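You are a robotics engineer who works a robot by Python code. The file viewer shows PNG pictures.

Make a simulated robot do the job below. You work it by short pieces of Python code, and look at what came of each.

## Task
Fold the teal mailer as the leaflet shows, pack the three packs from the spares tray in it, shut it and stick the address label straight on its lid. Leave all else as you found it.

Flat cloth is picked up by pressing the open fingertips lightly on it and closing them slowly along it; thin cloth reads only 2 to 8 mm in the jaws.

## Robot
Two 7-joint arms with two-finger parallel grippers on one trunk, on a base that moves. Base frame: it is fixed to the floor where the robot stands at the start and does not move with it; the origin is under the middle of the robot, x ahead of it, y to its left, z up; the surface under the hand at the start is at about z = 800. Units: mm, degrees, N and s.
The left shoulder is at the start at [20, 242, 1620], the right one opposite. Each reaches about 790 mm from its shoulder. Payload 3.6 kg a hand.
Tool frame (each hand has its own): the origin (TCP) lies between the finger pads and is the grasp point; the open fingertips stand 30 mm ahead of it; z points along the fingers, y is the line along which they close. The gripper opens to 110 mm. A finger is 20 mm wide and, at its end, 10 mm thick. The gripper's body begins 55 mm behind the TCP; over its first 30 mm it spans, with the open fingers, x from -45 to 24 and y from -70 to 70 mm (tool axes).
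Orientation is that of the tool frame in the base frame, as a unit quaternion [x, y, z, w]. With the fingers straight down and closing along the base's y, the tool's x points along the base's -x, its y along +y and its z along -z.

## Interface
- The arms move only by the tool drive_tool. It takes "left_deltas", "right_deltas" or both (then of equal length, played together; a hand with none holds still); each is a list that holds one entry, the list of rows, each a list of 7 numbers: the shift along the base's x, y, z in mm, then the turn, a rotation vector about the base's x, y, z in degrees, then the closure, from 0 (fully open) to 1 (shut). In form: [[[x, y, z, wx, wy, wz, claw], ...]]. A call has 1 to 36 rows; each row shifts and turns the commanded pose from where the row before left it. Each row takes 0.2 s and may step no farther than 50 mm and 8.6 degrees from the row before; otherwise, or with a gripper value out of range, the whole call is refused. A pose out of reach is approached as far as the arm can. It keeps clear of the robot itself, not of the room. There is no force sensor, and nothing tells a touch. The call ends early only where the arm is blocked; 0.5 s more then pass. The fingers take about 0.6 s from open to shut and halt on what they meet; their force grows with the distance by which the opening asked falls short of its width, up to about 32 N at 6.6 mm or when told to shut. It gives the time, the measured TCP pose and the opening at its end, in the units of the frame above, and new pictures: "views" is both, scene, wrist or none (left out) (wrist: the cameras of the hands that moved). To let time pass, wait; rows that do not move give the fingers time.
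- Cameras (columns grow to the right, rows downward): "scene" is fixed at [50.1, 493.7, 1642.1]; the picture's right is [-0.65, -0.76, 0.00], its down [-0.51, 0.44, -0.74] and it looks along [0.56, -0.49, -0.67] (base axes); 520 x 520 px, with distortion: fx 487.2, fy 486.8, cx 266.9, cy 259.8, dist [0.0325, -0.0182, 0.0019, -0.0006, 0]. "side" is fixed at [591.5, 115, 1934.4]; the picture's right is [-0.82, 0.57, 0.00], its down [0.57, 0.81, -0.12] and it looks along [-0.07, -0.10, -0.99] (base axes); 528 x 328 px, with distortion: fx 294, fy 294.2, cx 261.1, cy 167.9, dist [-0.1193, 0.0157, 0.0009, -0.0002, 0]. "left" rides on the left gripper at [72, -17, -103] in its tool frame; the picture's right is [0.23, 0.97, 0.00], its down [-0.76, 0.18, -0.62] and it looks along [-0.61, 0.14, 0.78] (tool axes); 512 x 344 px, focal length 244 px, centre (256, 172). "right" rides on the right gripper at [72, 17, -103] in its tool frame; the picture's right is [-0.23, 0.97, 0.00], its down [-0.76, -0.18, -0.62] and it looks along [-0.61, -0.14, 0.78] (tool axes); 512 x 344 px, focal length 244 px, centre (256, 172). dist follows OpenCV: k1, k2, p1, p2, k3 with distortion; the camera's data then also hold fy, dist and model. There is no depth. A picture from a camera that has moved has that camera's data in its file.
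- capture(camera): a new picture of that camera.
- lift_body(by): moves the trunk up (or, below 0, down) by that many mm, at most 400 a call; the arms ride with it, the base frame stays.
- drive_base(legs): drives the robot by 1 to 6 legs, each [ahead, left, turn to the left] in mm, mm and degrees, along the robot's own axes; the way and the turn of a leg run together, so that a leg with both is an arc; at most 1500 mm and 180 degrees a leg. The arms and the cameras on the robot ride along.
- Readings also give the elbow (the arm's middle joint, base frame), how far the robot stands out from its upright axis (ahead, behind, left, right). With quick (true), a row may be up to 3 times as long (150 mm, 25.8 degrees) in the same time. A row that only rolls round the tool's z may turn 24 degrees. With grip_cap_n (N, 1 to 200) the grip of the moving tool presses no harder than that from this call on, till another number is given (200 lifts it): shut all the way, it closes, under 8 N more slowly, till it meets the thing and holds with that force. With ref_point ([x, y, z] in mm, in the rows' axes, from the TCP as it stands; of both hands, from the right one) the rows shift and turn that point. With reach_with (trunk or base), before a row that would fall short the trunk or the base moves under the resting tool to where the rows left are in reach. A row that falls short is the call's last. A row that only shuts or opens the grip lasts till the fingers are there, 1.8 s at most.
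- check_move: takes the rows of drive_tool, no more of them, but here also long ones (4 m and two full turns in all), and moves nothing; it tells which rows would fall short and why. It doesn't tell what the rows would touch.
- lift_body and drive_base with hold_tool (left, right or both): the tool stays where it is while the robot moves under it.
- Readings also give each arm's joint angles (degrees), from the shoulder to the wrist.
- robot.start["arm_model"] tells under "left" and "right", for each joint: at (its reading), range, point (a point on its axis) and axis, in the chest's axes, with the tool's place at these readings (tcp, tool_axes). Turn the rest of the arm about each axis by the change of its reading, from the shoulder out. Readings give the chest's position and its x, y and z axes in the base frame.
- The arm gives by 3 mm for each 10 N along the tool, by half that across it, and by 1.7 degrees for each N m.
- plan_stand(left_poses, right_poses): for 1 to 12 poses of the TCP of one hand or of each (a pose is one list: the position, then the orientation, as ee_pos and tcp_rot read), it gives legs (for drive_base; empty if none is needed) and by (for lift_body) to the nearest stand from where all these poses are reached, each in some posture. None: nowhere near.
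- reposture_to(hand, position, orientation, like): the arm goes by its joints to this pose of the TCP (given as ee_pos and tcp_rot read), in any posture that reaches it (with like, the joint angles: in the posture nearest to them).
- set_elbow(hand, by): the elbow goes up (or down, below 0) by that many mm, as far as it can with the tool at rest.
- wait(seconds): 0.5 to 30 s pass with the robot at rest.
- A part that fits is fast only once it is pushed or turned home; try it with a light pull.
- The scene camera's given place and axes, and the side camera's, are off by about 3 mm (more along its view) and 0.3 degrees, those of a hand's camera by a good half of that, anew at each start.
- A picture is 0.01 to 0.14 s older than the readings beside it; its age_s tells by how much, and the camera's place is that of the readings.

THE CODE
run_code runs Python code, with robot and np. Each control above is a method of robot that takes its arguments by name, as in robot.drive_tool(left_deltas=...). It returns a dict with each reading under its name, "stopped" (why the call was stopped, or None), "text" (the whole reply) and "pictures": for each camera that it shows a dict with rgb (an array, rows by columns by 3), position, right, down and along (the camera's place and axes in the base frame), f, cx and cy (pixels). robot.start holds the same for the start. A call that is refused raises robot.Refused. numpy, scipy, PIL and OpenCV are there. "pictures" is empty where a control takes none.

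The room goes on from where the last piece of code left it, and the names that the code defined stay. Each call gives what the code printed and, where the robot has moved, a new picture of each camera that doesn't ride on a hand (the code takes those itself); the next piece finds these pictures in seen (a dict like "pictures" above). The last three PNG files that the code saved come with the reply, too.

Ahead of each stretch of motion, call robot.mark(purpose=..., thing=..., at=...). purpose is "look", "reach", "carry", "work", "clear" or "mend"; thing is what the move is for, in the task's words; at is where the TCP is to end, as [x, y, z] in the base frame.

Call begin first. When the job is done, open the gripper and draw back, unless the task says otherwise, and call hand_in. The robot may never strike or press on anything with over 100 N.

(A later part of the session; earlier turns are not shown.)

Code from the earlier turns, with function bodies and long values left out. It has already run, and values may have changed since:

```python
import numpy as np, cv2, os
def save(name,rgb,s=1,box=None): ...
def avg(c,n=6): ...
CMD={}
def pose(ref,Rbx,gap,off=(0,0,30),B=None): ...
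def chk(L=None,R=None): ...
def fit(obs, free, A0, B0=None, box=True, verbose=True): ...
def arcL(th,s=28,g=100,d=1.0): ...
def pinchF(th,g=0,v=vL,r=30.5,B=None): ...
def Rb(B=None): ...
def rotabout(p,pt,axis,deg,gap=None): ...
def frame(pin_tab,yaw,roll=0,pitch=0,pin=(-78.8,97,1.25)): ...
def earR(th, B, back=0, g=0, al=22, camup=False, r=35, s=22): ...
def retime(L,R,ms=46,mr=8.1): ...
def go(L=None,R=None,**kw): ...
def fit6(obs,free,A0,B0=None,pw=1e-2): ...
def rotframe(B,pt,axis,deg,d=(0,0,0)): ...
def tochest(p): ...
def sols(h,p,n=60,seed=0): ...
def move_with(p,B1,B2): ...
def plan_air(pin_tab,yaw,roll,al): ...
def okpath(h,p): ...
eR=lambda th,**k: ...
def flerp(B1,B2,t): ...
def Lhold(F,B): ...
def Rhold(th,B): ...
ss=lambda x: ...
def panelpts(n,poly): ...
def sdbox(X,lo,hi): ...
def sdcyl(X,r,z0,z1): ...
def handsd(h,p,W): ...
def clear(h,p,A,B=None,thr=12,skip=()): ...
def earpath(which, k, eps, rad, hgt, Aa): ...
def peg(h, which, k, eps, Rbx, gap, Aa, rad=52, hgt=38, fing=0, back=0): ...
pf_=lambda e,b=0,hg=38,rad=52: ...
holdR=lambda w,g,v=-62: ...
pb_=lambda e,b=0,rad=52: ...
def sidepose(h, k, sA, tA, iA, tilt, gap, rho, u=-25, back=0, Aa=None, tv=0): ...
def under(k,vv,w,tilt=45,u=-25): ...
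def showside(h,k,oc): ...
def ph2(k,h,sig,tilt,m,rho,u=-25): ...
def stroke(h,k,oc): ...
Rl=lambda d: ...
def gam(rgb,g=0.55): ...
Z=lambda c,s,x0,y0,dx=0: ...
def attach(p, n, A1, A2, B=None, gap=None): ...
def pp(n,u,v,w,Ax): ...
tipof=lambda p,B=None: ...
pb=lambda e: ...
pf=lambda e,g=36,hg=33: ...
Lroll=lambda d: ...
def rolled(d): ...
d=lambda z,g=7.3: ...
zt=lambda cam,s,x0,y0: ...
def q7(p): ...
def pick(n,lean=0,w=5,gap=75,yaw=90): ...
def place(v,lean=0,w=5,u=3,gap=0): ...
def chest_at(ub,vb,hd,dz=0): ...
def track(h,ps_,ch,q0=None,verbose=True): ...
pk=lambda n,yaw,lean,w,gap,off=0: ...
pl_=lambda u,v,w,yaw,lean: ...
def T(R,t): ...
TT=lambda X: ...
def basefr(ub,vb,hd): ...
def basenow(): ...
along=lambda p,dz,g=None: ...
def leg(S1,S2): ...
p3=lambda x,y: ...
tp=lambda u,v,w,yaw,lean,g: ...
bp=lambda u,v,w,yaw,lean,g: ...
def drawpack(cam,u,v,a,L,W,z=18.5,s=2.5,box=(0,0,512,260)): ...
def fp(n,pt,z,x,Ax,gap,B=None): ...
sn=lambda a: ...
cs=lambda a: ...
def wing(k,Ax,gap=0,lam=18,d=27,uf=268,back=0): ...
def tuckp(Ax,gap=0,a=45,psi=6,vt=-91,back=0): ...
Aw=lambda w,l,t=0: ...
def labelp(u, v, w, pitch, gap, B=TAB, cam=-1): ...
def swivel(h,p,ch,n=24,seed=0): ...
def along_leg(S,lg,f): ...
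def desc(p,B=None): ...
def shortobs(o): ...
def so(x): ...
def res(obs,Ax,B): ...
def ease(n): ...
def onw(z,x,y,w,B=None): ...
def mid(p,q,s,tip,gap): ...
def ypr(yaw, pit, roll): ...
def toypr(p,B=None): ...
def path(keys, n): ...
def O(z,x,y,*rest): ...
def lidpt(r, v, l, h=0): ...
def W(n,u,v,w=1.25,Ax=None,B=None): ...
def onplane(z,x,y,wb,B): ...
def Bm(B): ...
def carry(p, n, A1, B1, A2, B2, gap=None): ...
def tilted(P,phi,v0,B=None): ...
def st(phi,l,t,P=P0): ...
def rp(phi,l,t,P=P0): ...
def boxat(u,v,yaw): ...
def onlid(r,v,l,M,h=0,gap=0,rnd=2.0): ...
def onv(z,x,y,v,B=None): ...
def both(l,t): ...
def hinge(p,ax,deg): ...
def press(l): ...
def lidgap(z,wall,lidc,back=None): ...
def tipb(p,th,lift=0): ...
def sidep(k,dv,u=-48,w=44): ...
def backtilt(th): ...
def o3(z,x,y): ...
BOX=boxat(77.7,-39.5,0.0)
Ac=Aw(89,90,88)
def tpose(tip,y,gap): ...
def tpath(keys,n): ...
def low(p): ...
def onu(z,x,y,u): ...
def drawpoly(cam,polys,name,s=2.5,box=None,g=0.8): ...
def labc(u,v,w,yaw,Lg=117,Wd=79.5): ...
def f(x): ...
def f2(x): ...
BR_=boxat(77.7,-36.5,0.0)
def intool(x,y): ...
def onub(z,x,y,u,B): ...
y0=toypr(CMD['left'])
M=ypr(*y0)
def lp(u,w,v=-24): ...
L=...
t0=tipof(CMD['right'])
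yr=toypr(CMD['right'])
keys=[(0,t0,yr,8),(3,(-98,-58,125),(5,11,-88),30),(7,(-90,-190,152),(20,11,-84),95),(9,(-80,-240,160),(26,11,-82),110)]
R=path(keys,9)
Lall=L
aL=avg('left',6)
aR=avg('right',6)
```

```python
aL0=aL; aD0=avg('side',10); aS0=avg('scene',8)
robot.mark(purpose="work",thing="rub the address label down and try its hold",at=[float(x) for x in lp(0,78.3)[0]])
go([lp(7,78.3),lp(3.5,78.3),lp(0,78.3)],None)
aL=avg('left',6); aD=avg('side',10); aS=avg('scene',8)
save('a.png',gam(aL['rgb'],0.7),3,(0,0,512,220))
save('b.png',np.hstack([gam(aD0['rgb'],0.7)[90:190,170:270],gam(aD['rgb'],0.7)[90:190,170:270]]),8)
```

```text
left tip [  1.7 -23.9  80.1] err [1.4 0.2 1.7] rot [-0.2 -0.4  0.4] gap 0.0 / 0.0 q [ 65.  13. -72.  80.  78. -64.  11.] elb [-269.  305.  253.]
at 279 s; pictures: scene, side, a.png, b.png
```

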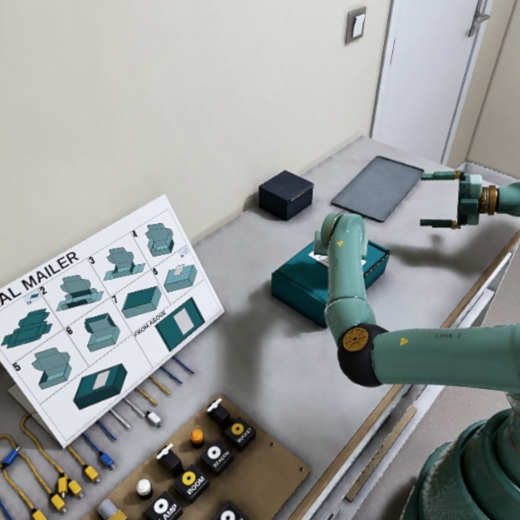

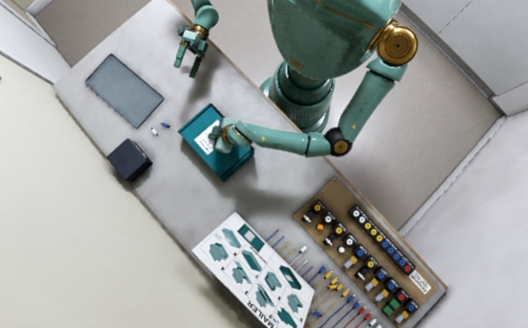

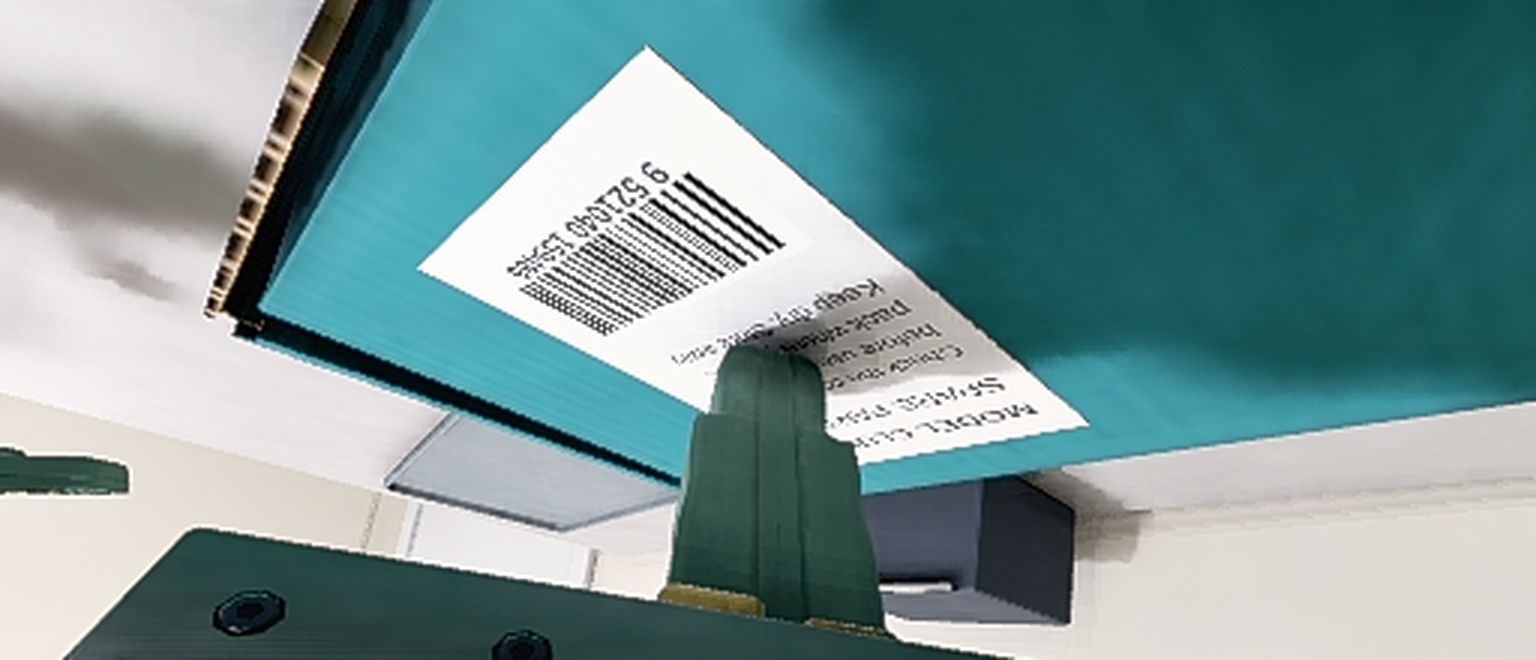

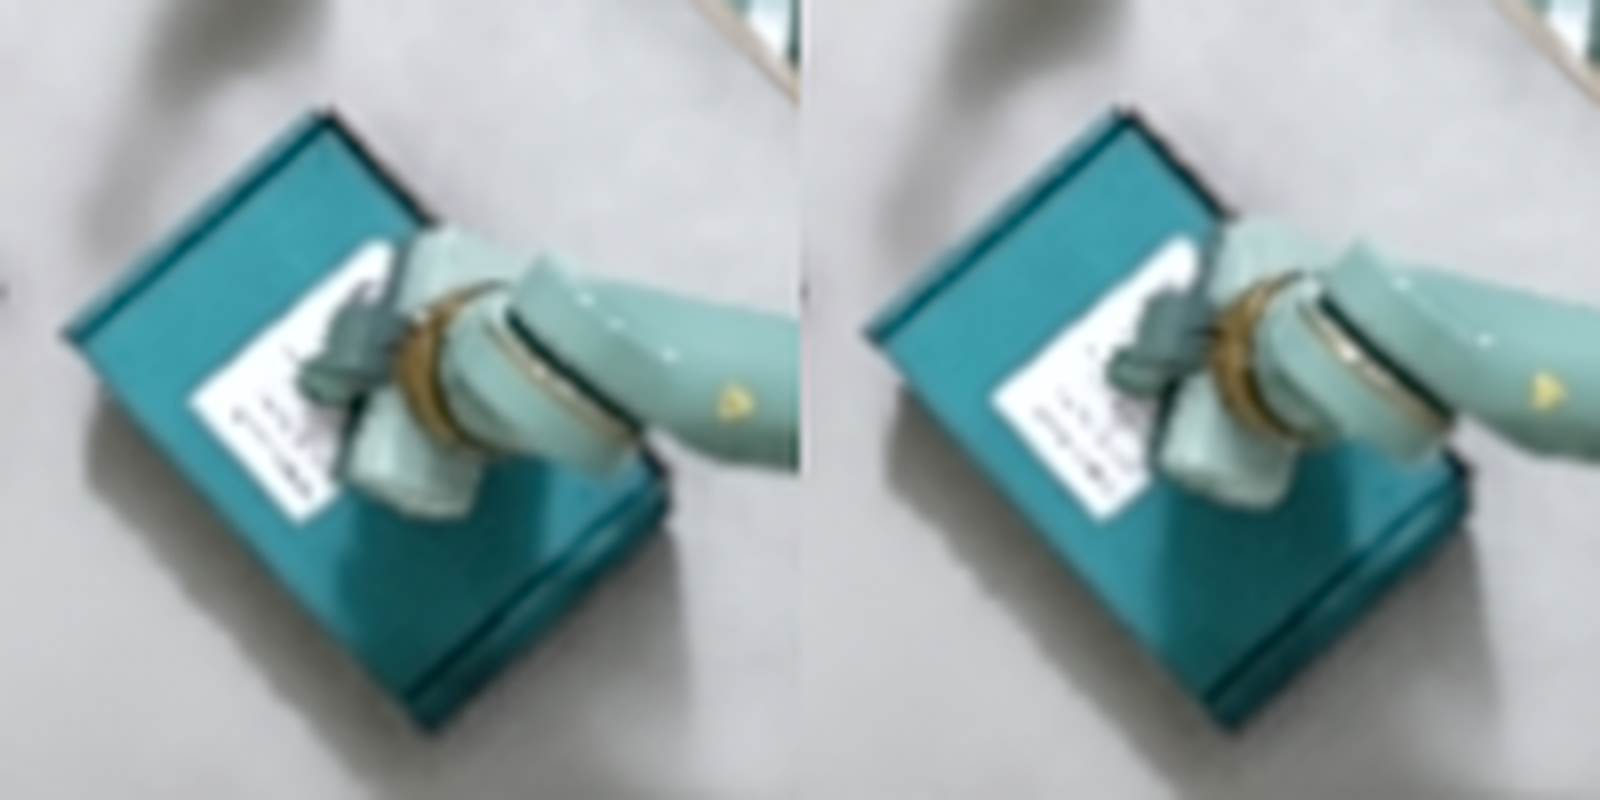

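```python
L=[lp(-12,78.0),lp(-27,77.4),lp(-40,77.0),lp(-40,74.5),lp(-40,74.5),lp(-40,74.5)]
robot.mark(purpose="work",thing="rub the address label down",at=[float(x) for x in L[-1][0]])
go(L,None)
t0=tipof(CMD['left']); y0=toypr(CMD['left'])
keys=[(0,t0,y0,0),(2,t0+[-2,6,30],y0,10),(6,(-55,130,165),(-48,44,0),80),(9,(-60,225,180),(-40,38,0),110)]
L2=path(keys,9)
print([clear('left',l,Ac,BOX,20) for l in L2]); chk(L2,None)
aL=avg('left',6); save('a.png',gam(aL['rgb'],0.7),3,(0,0,512,220))
```

```text
left tip [-38.5 -23.8  80.8] err [1.2 0.3 6.1] rot [-0.4 -0.6  0.2] gap 0.0 / 0.0 q [ 63.  18. -74.  91.  73. -65.  21.] elb [-280.  330.  249.]
['f+/lid:8 f-/lid:8', '', '', '', '', '', '', '', '']
left 9 max step 49.8 4.2
every row is in reach
at 280 s; pictures: scene, side, a.png
```

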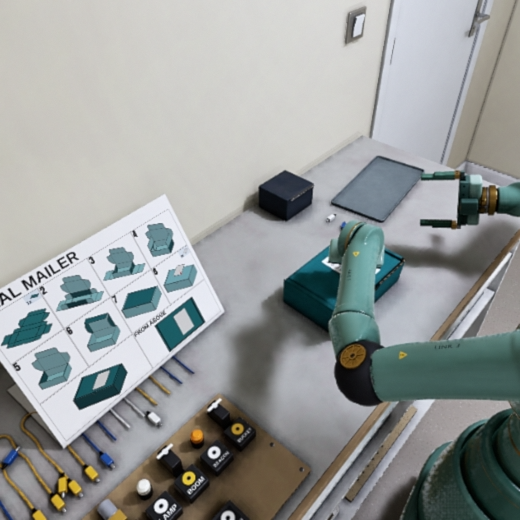

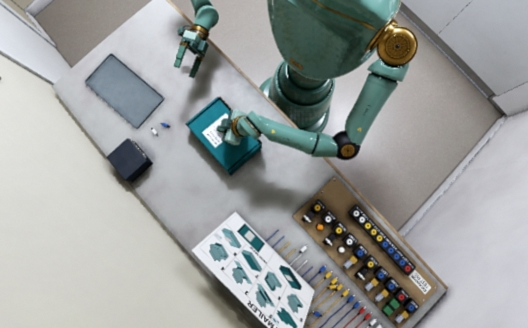

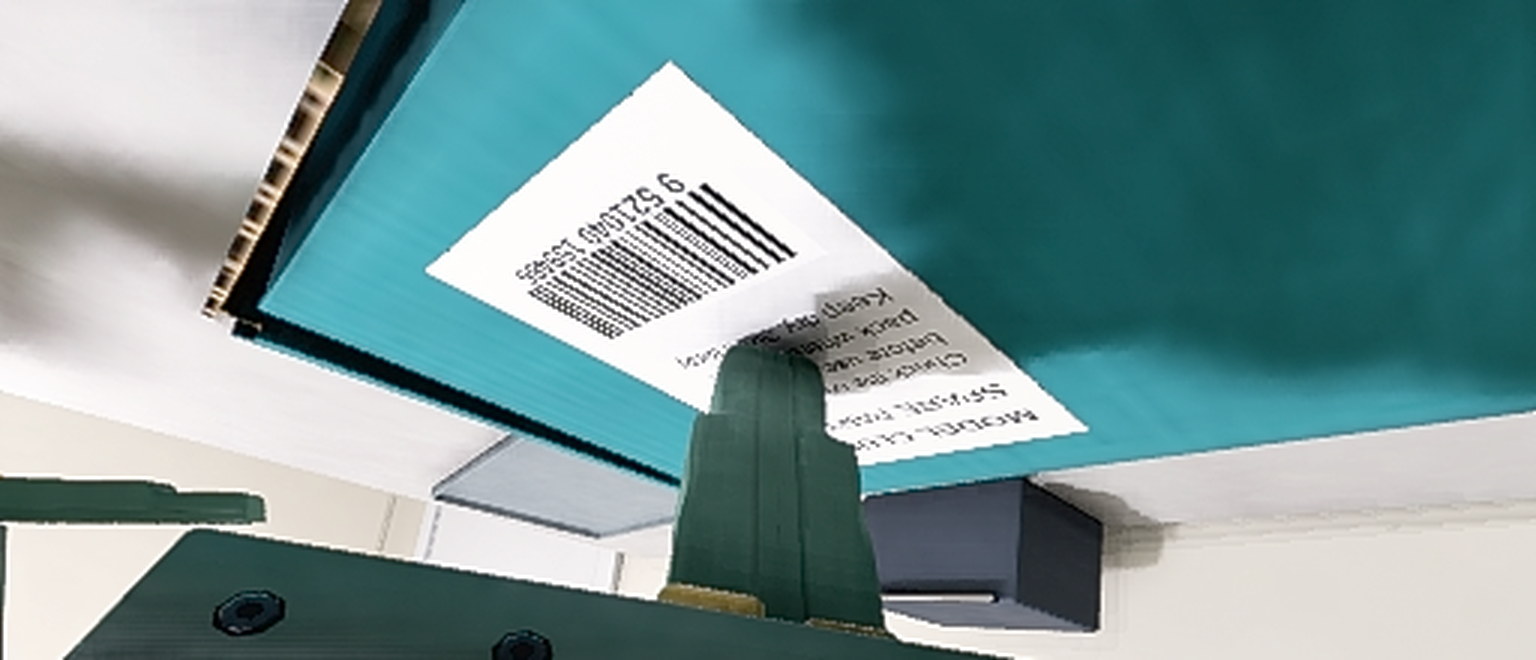

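```python
BOXp=dict(BOX); BOX=boxat(39.5,-39.5,-1.0)
print(tipof(CMD['left']))
y0=toypr(CMD['left']); M=ypr(*y0)
L=[lp(-2,85),lp(-13,90),lp(-30,89),lp(-39,85),lp(-40,79),lp(-40,74.5),lp(-40,74.5),lp(-40,74.5)]
t0=tipof(L[-1])
keys=[(0,t0,y0,0),(2,t0+[-2,6,32],y0,10),(6,(-42,125,160),(-50,45,0),75),(10,(-35,235,180),(-45,38,0),110)]
L2=path(keys,10)
print([clear('left',l,Ac,BOX,20) for l in L2]); chk(L+L2,None)
```

```text
[ -1.4 -24.   74.5]
['f+/lid:10 f-/lid:10', '', '', '', '', '', '', '', '', '']
left 18 max step 47.6 3.3
every row is in reach
at 280 s; pictures: scene, side
```

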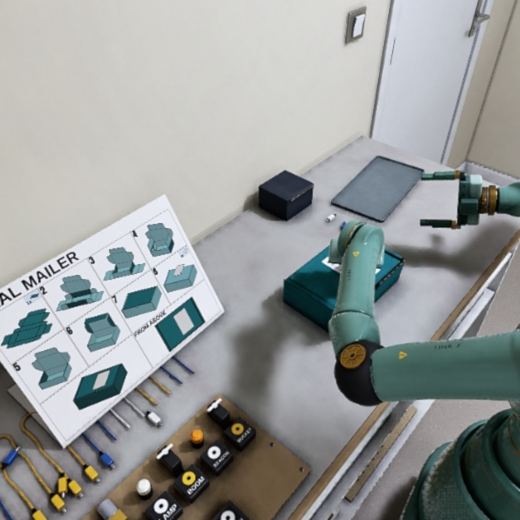

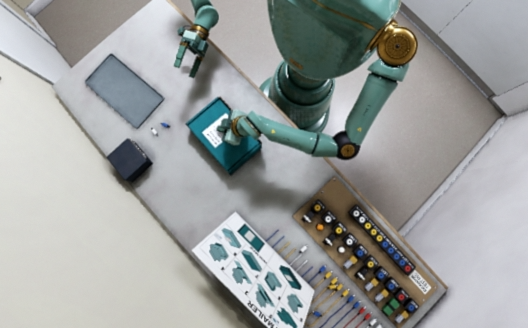

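```python
robot.mark(purpose="work",thing="press the address label's near end",at=[float(x) for x in L[-1][0]])
go(L,None)
aL1=avg('left',4)
robot.mark(purpose="clear",thing="the shut and labelled mailer",at=[float(x) for x in L2[-1][0]])
go(L2,None)
aL=avg('left',6); aR=avg('right',6); aD=avg('side',12); aS=avg('scene',10)
save('a.png',gam(aL['rgb'],0.7),2.8,(0,0,512,260)); save('b.png',gam(aS['rgb'],0.65),8,(275,225,415,345)); save('c.png',gam(aD['rgb'],0.7),11,(178,85,275,185))
```

```text
left tip [-41.2 -24.1  78.6] err [-1.2 -0.   4.1] rot [-0.1 -0.   0.1] gap 0.0 / 0.0 q [ 61.  21. -76. 101.  70. -68.  28.] elb [-258.  343.  240.]
left tip [-36.7 236.2 180.8] err [-1.8  1.   0.9] rot [0.1 0.2 0.4] gap 109.9 / 110.0 q [ 56.  65. -58. 115.  95. -46.  -1.] elb [-412.  510.  322.]
at 285 s; pictures: scene, side, a.png, b.png, c.png
```

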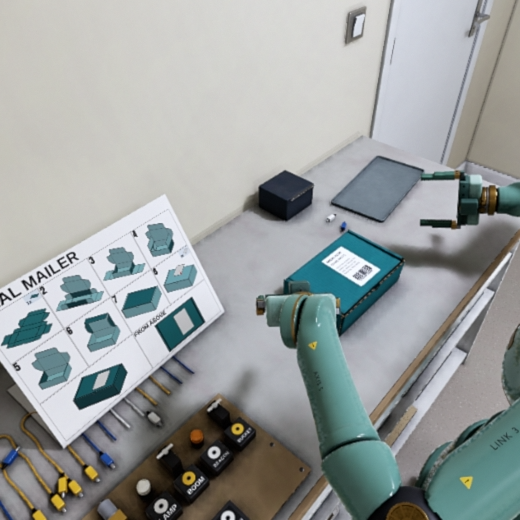

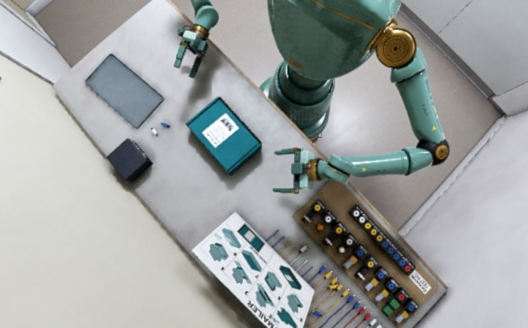

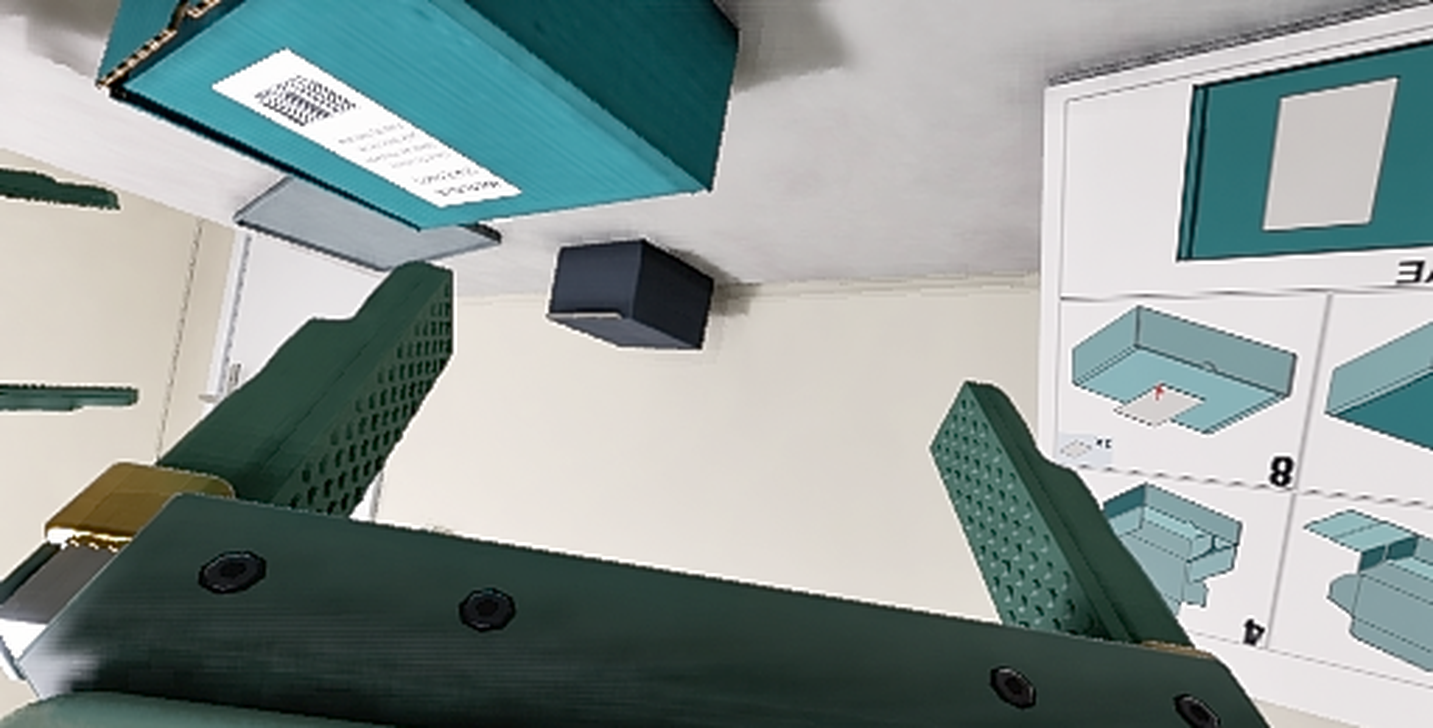

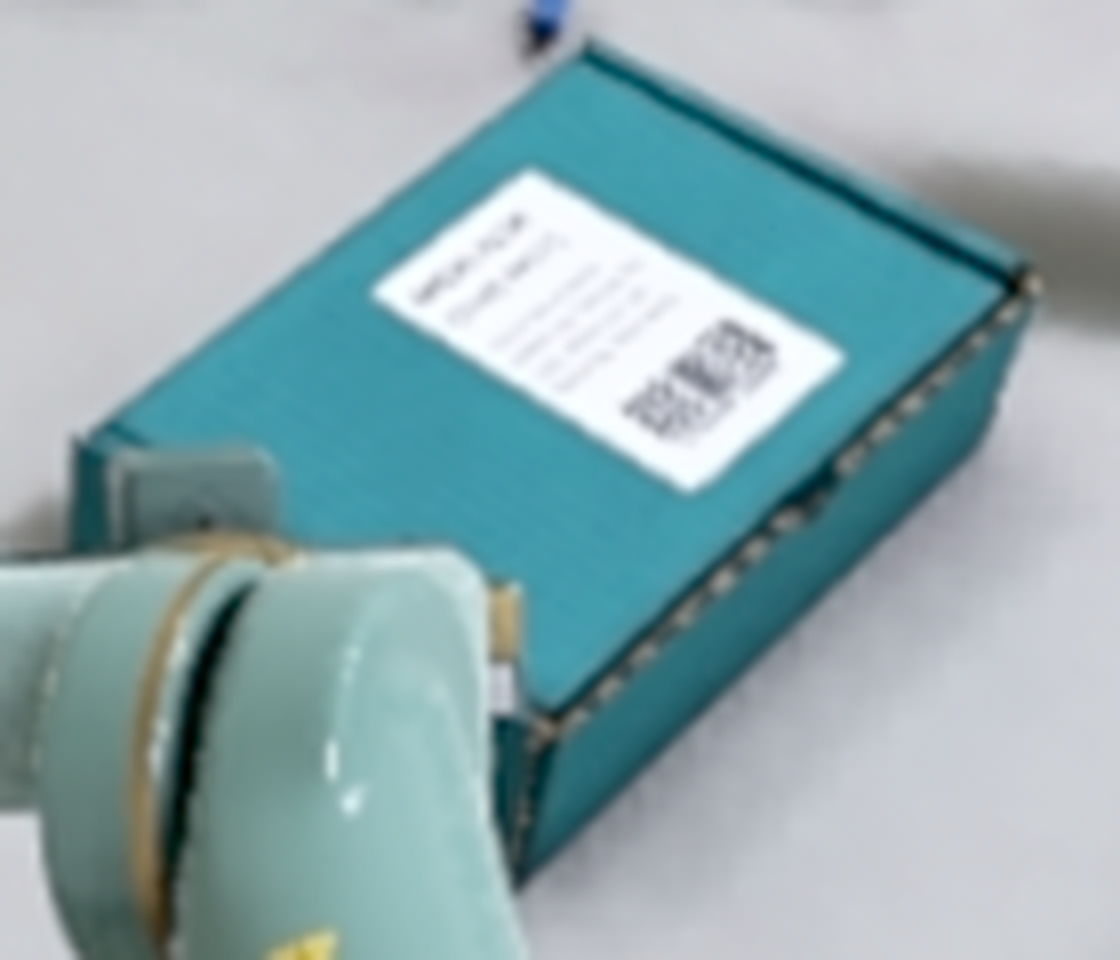

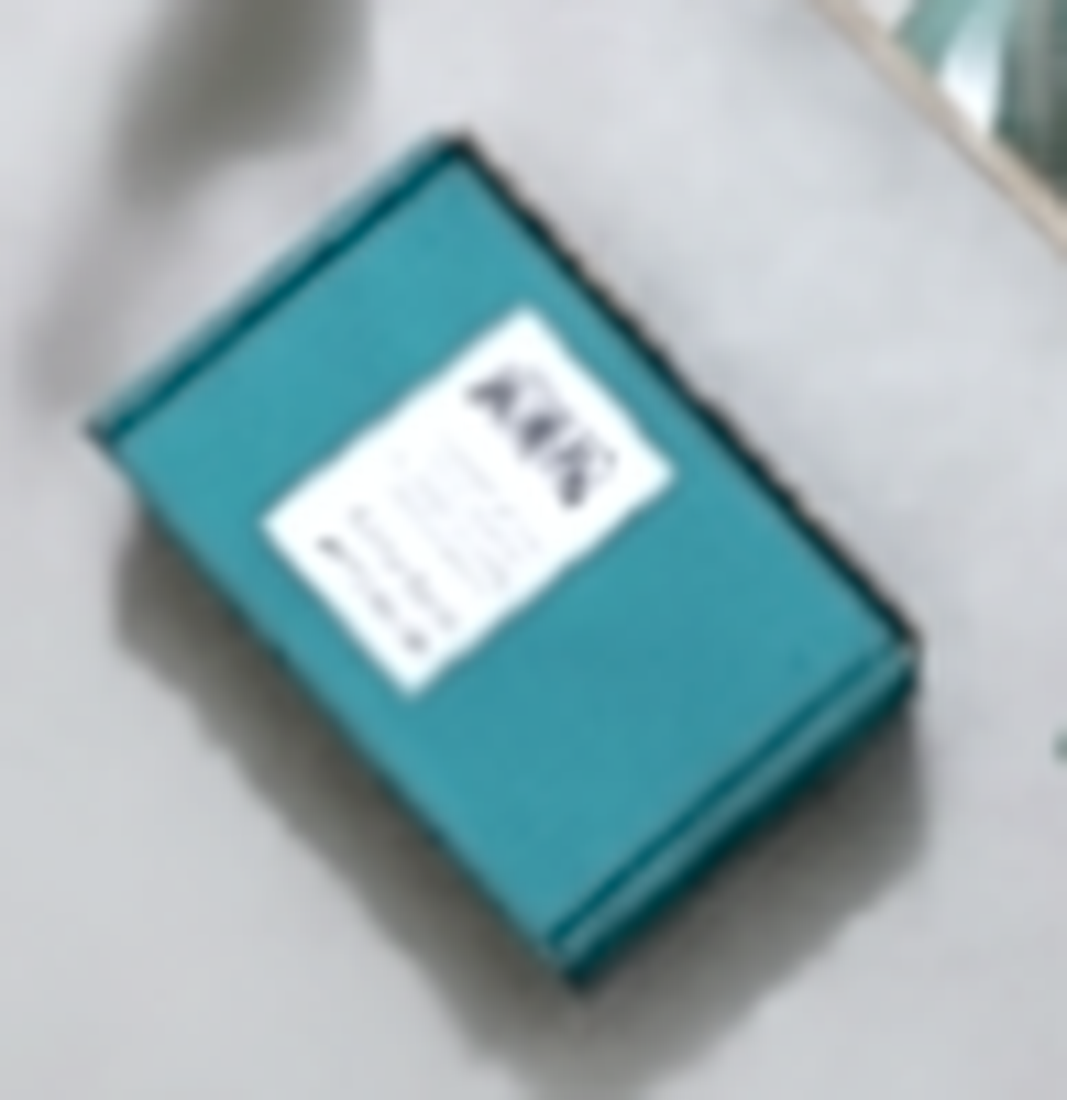

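```python
r=robot.wait(seconds=5)
bL=avg('left',6); bD=avg('side',12); bS=avg('scene',10)
def dif(a,b,box):
    x0,y0,x1,y1=box; A_=a['rgb'][y0:y1,x0:x1].astype(float).mean(2); B_=b['rgb'][y0:y1,x0:x1].astype(float).mean(2)
    import cv2
    return cv2.phaseCorrelate(A_,B_)[0], np.abs(A_/A_.mean()-B_/B_.mean()).mean()
print('change in 5 s',dif(aL,bL,(20,0,270,90)),dif(aS,bS,(280,225,410,300)))
zd=zt(aD,11,178,85)
fD=fit([O(zd,83,428,'sR',78.5,-196,0),O(zd,442,127,'sR',-78.5,-196,0),O(zd,560,975,'sL',78.5,196,0),O(zd,918,662,'sL',-78.5,196,0)],[],Ac,BOX)
P=np.array([onw(zd,x,y,w,fD[0]) for x,y,w in ((526,300,72),(680,472,72),(412,702,75),(257,522,75))])
print(P,'centre',P.mean(0),'yaw',np.round([np.degrees(np.arctan2(*(P[j]-P[i])[[1,0]])) for i,j in ((0,3),(1,2))]+[np.degrees(np.arctan2(*(P[j]-P[i])[[1,0]]))-90 for i,j in ((0,1),(3,2))],1))
s0=robot.start['pictures']
save('a.png',np.hstack([s0['scene']['rgb'],np.clip(bS['rgb'],0,255).astype('uint8')]),1.6)
save('b.png',np.vstack([s0['side']['rgb'],np.clip(bD['rgb'],0,255).astype('uint8')]),2)
save('c.png',gam(bL['rgb'],0.7),6,(25,0,275,95))
```

```text
change in 5 s ((-0.46202118467112996, -0.044899811447720595), np.float64(0.04018111015519754)) ((0.5170737540535129, 0.3664721687722903), np.float64(0.007159751703395692))
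box in table frame [ 42.9 -40.9] yaw -1.54 {} res mm [[2.0, -0.3], [-0.6, 2.1], [-0.2, -1.2], [-0.6, -0.0]]
[[-62.38 -59.3   72.  ]
 [-62.29  21.58  72.  ]
 [ 56.77  22.64  75.  ]
 [ 56.38 -59.68  75.  ]] centre [ -2.88 -18.69  73.5 ] yaw [-0.2  0.5 -0.1 -0.3]
at 290 s; pictures: scene, side, a.png, b.png, c.png
```

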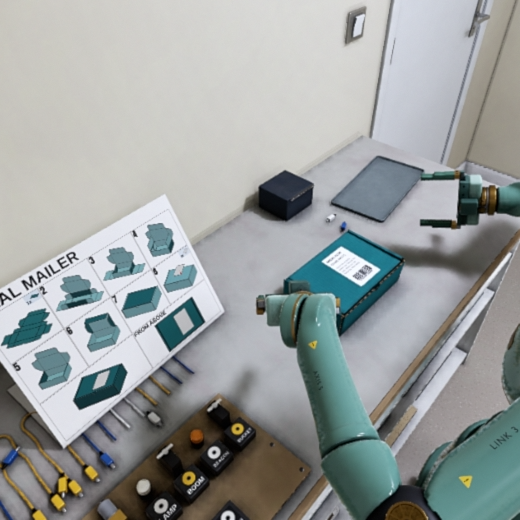

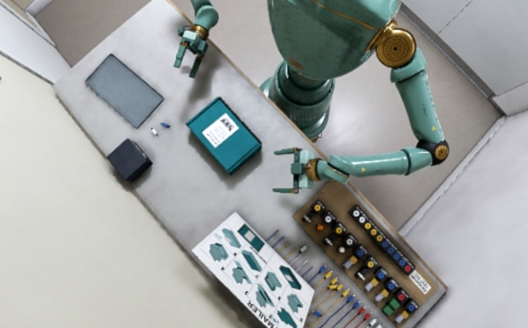

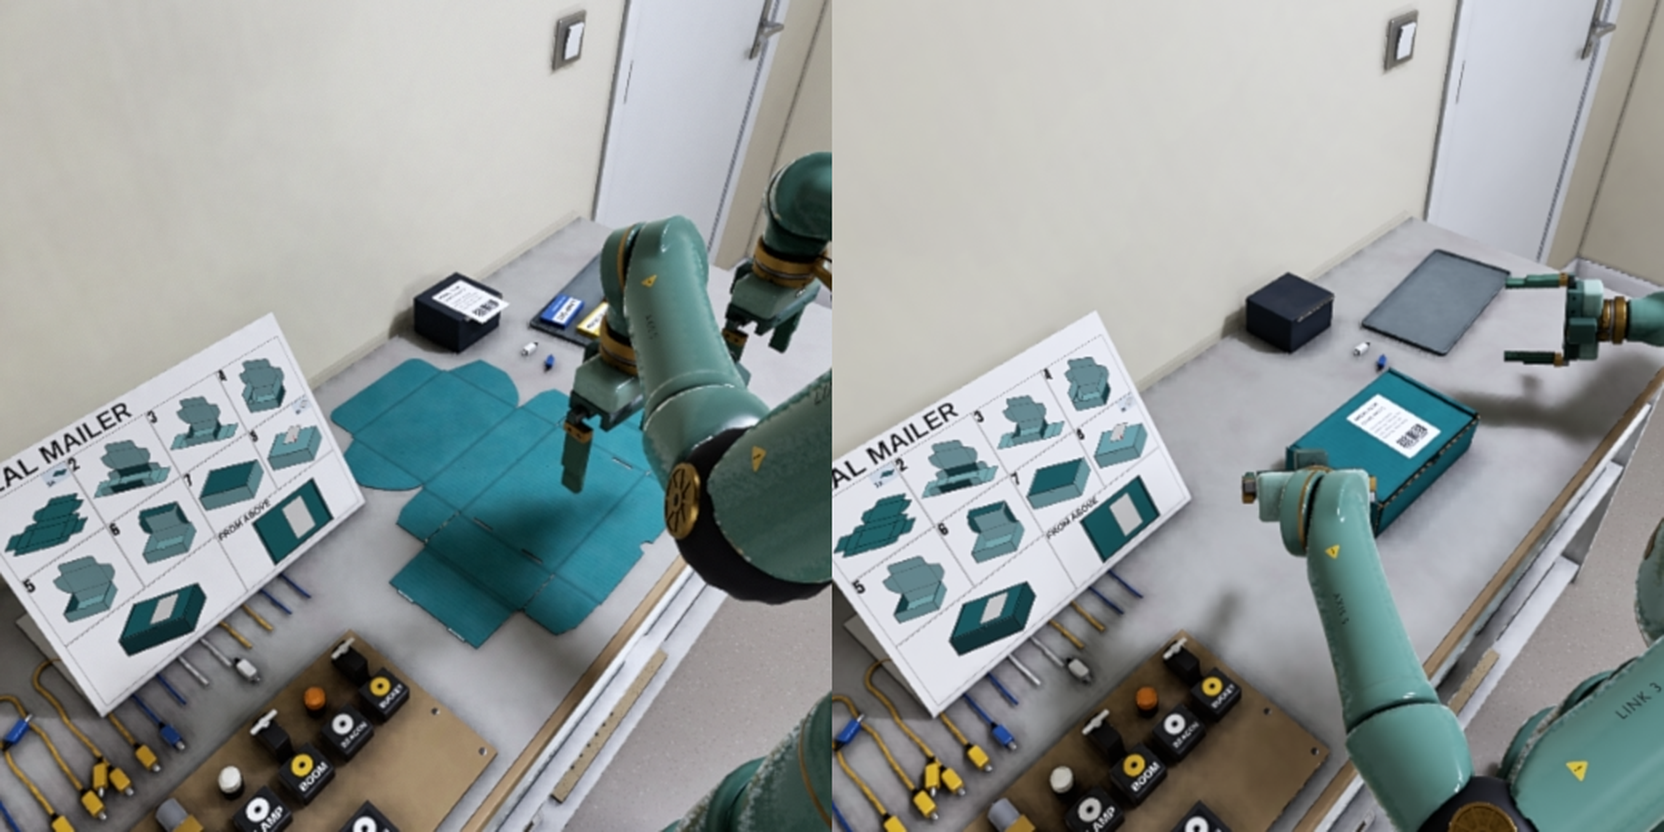

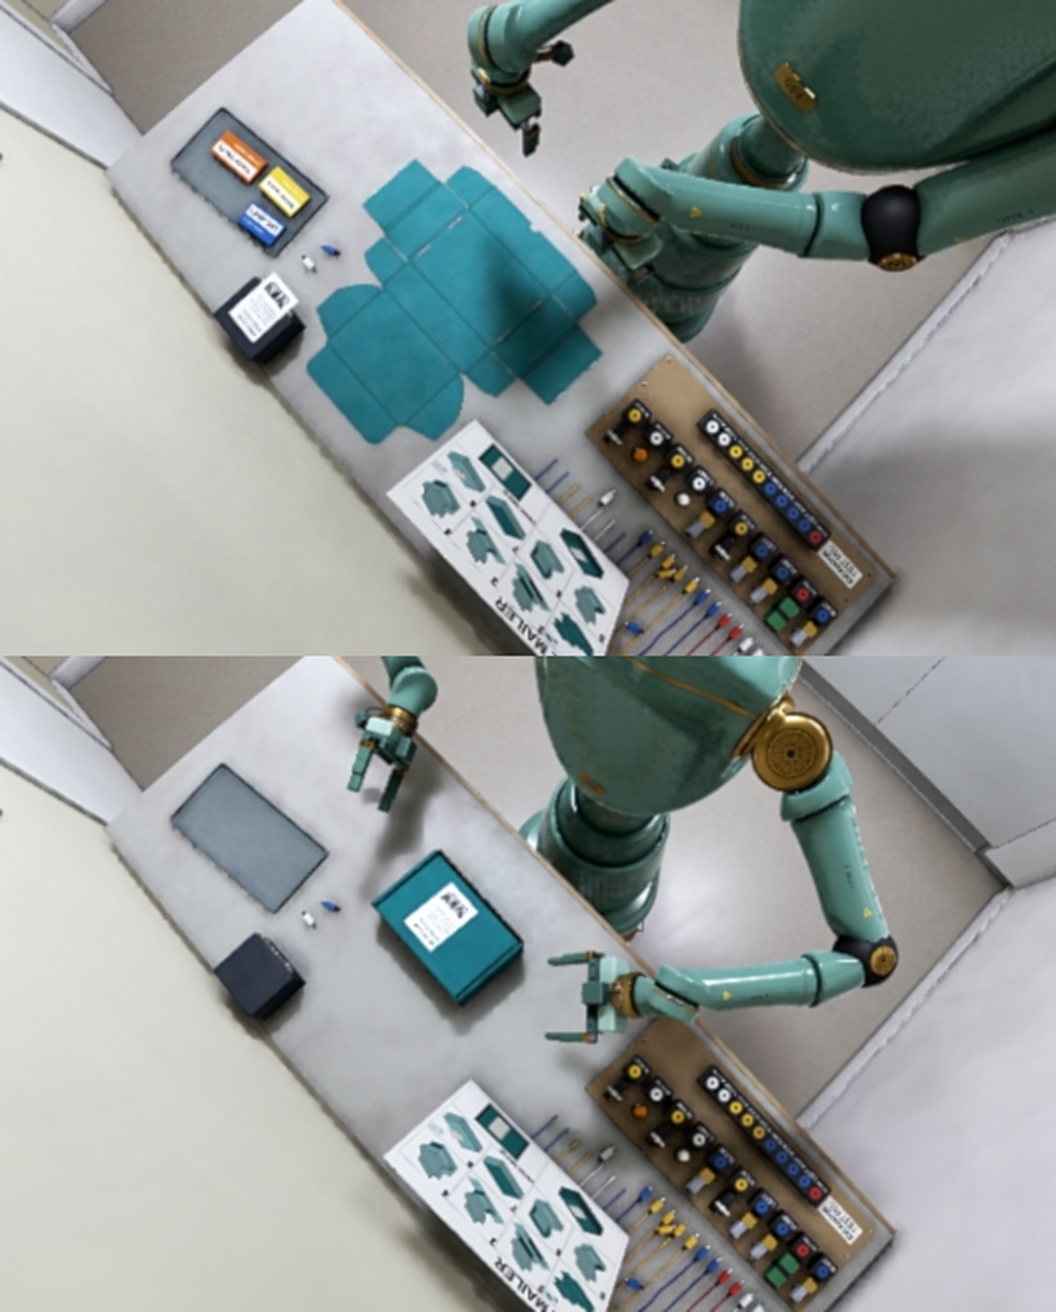

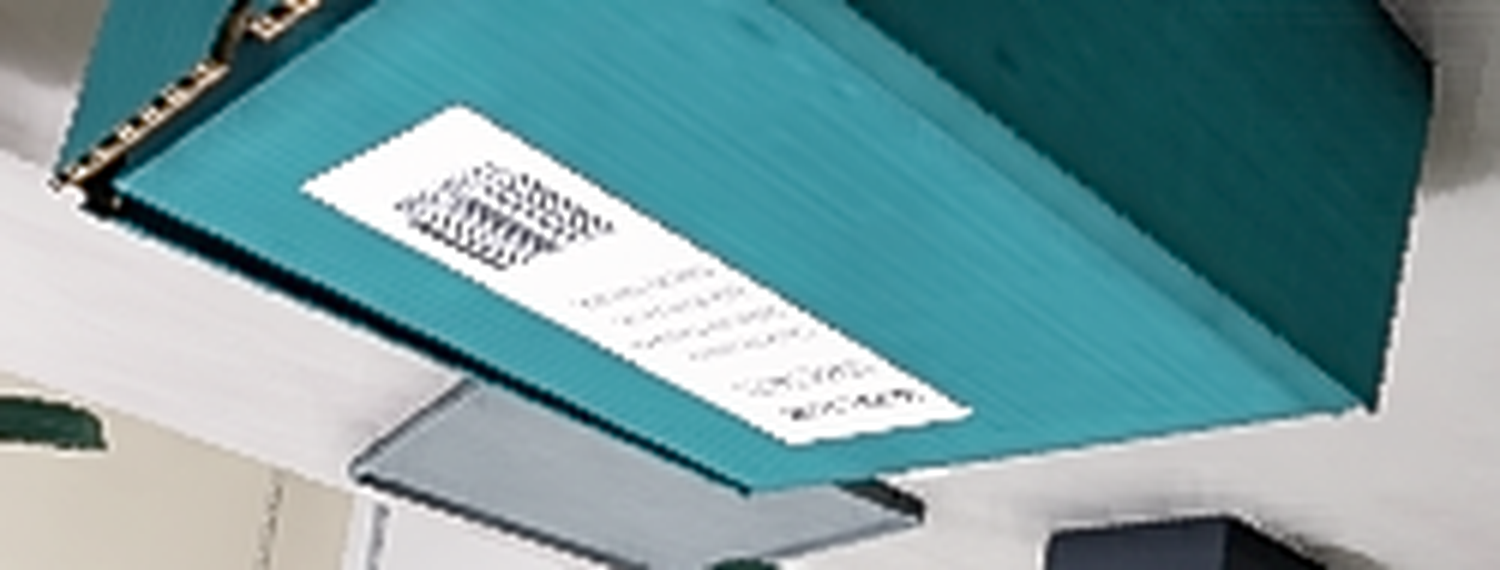

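Request:
hand_in()

```text
Handed in.
```

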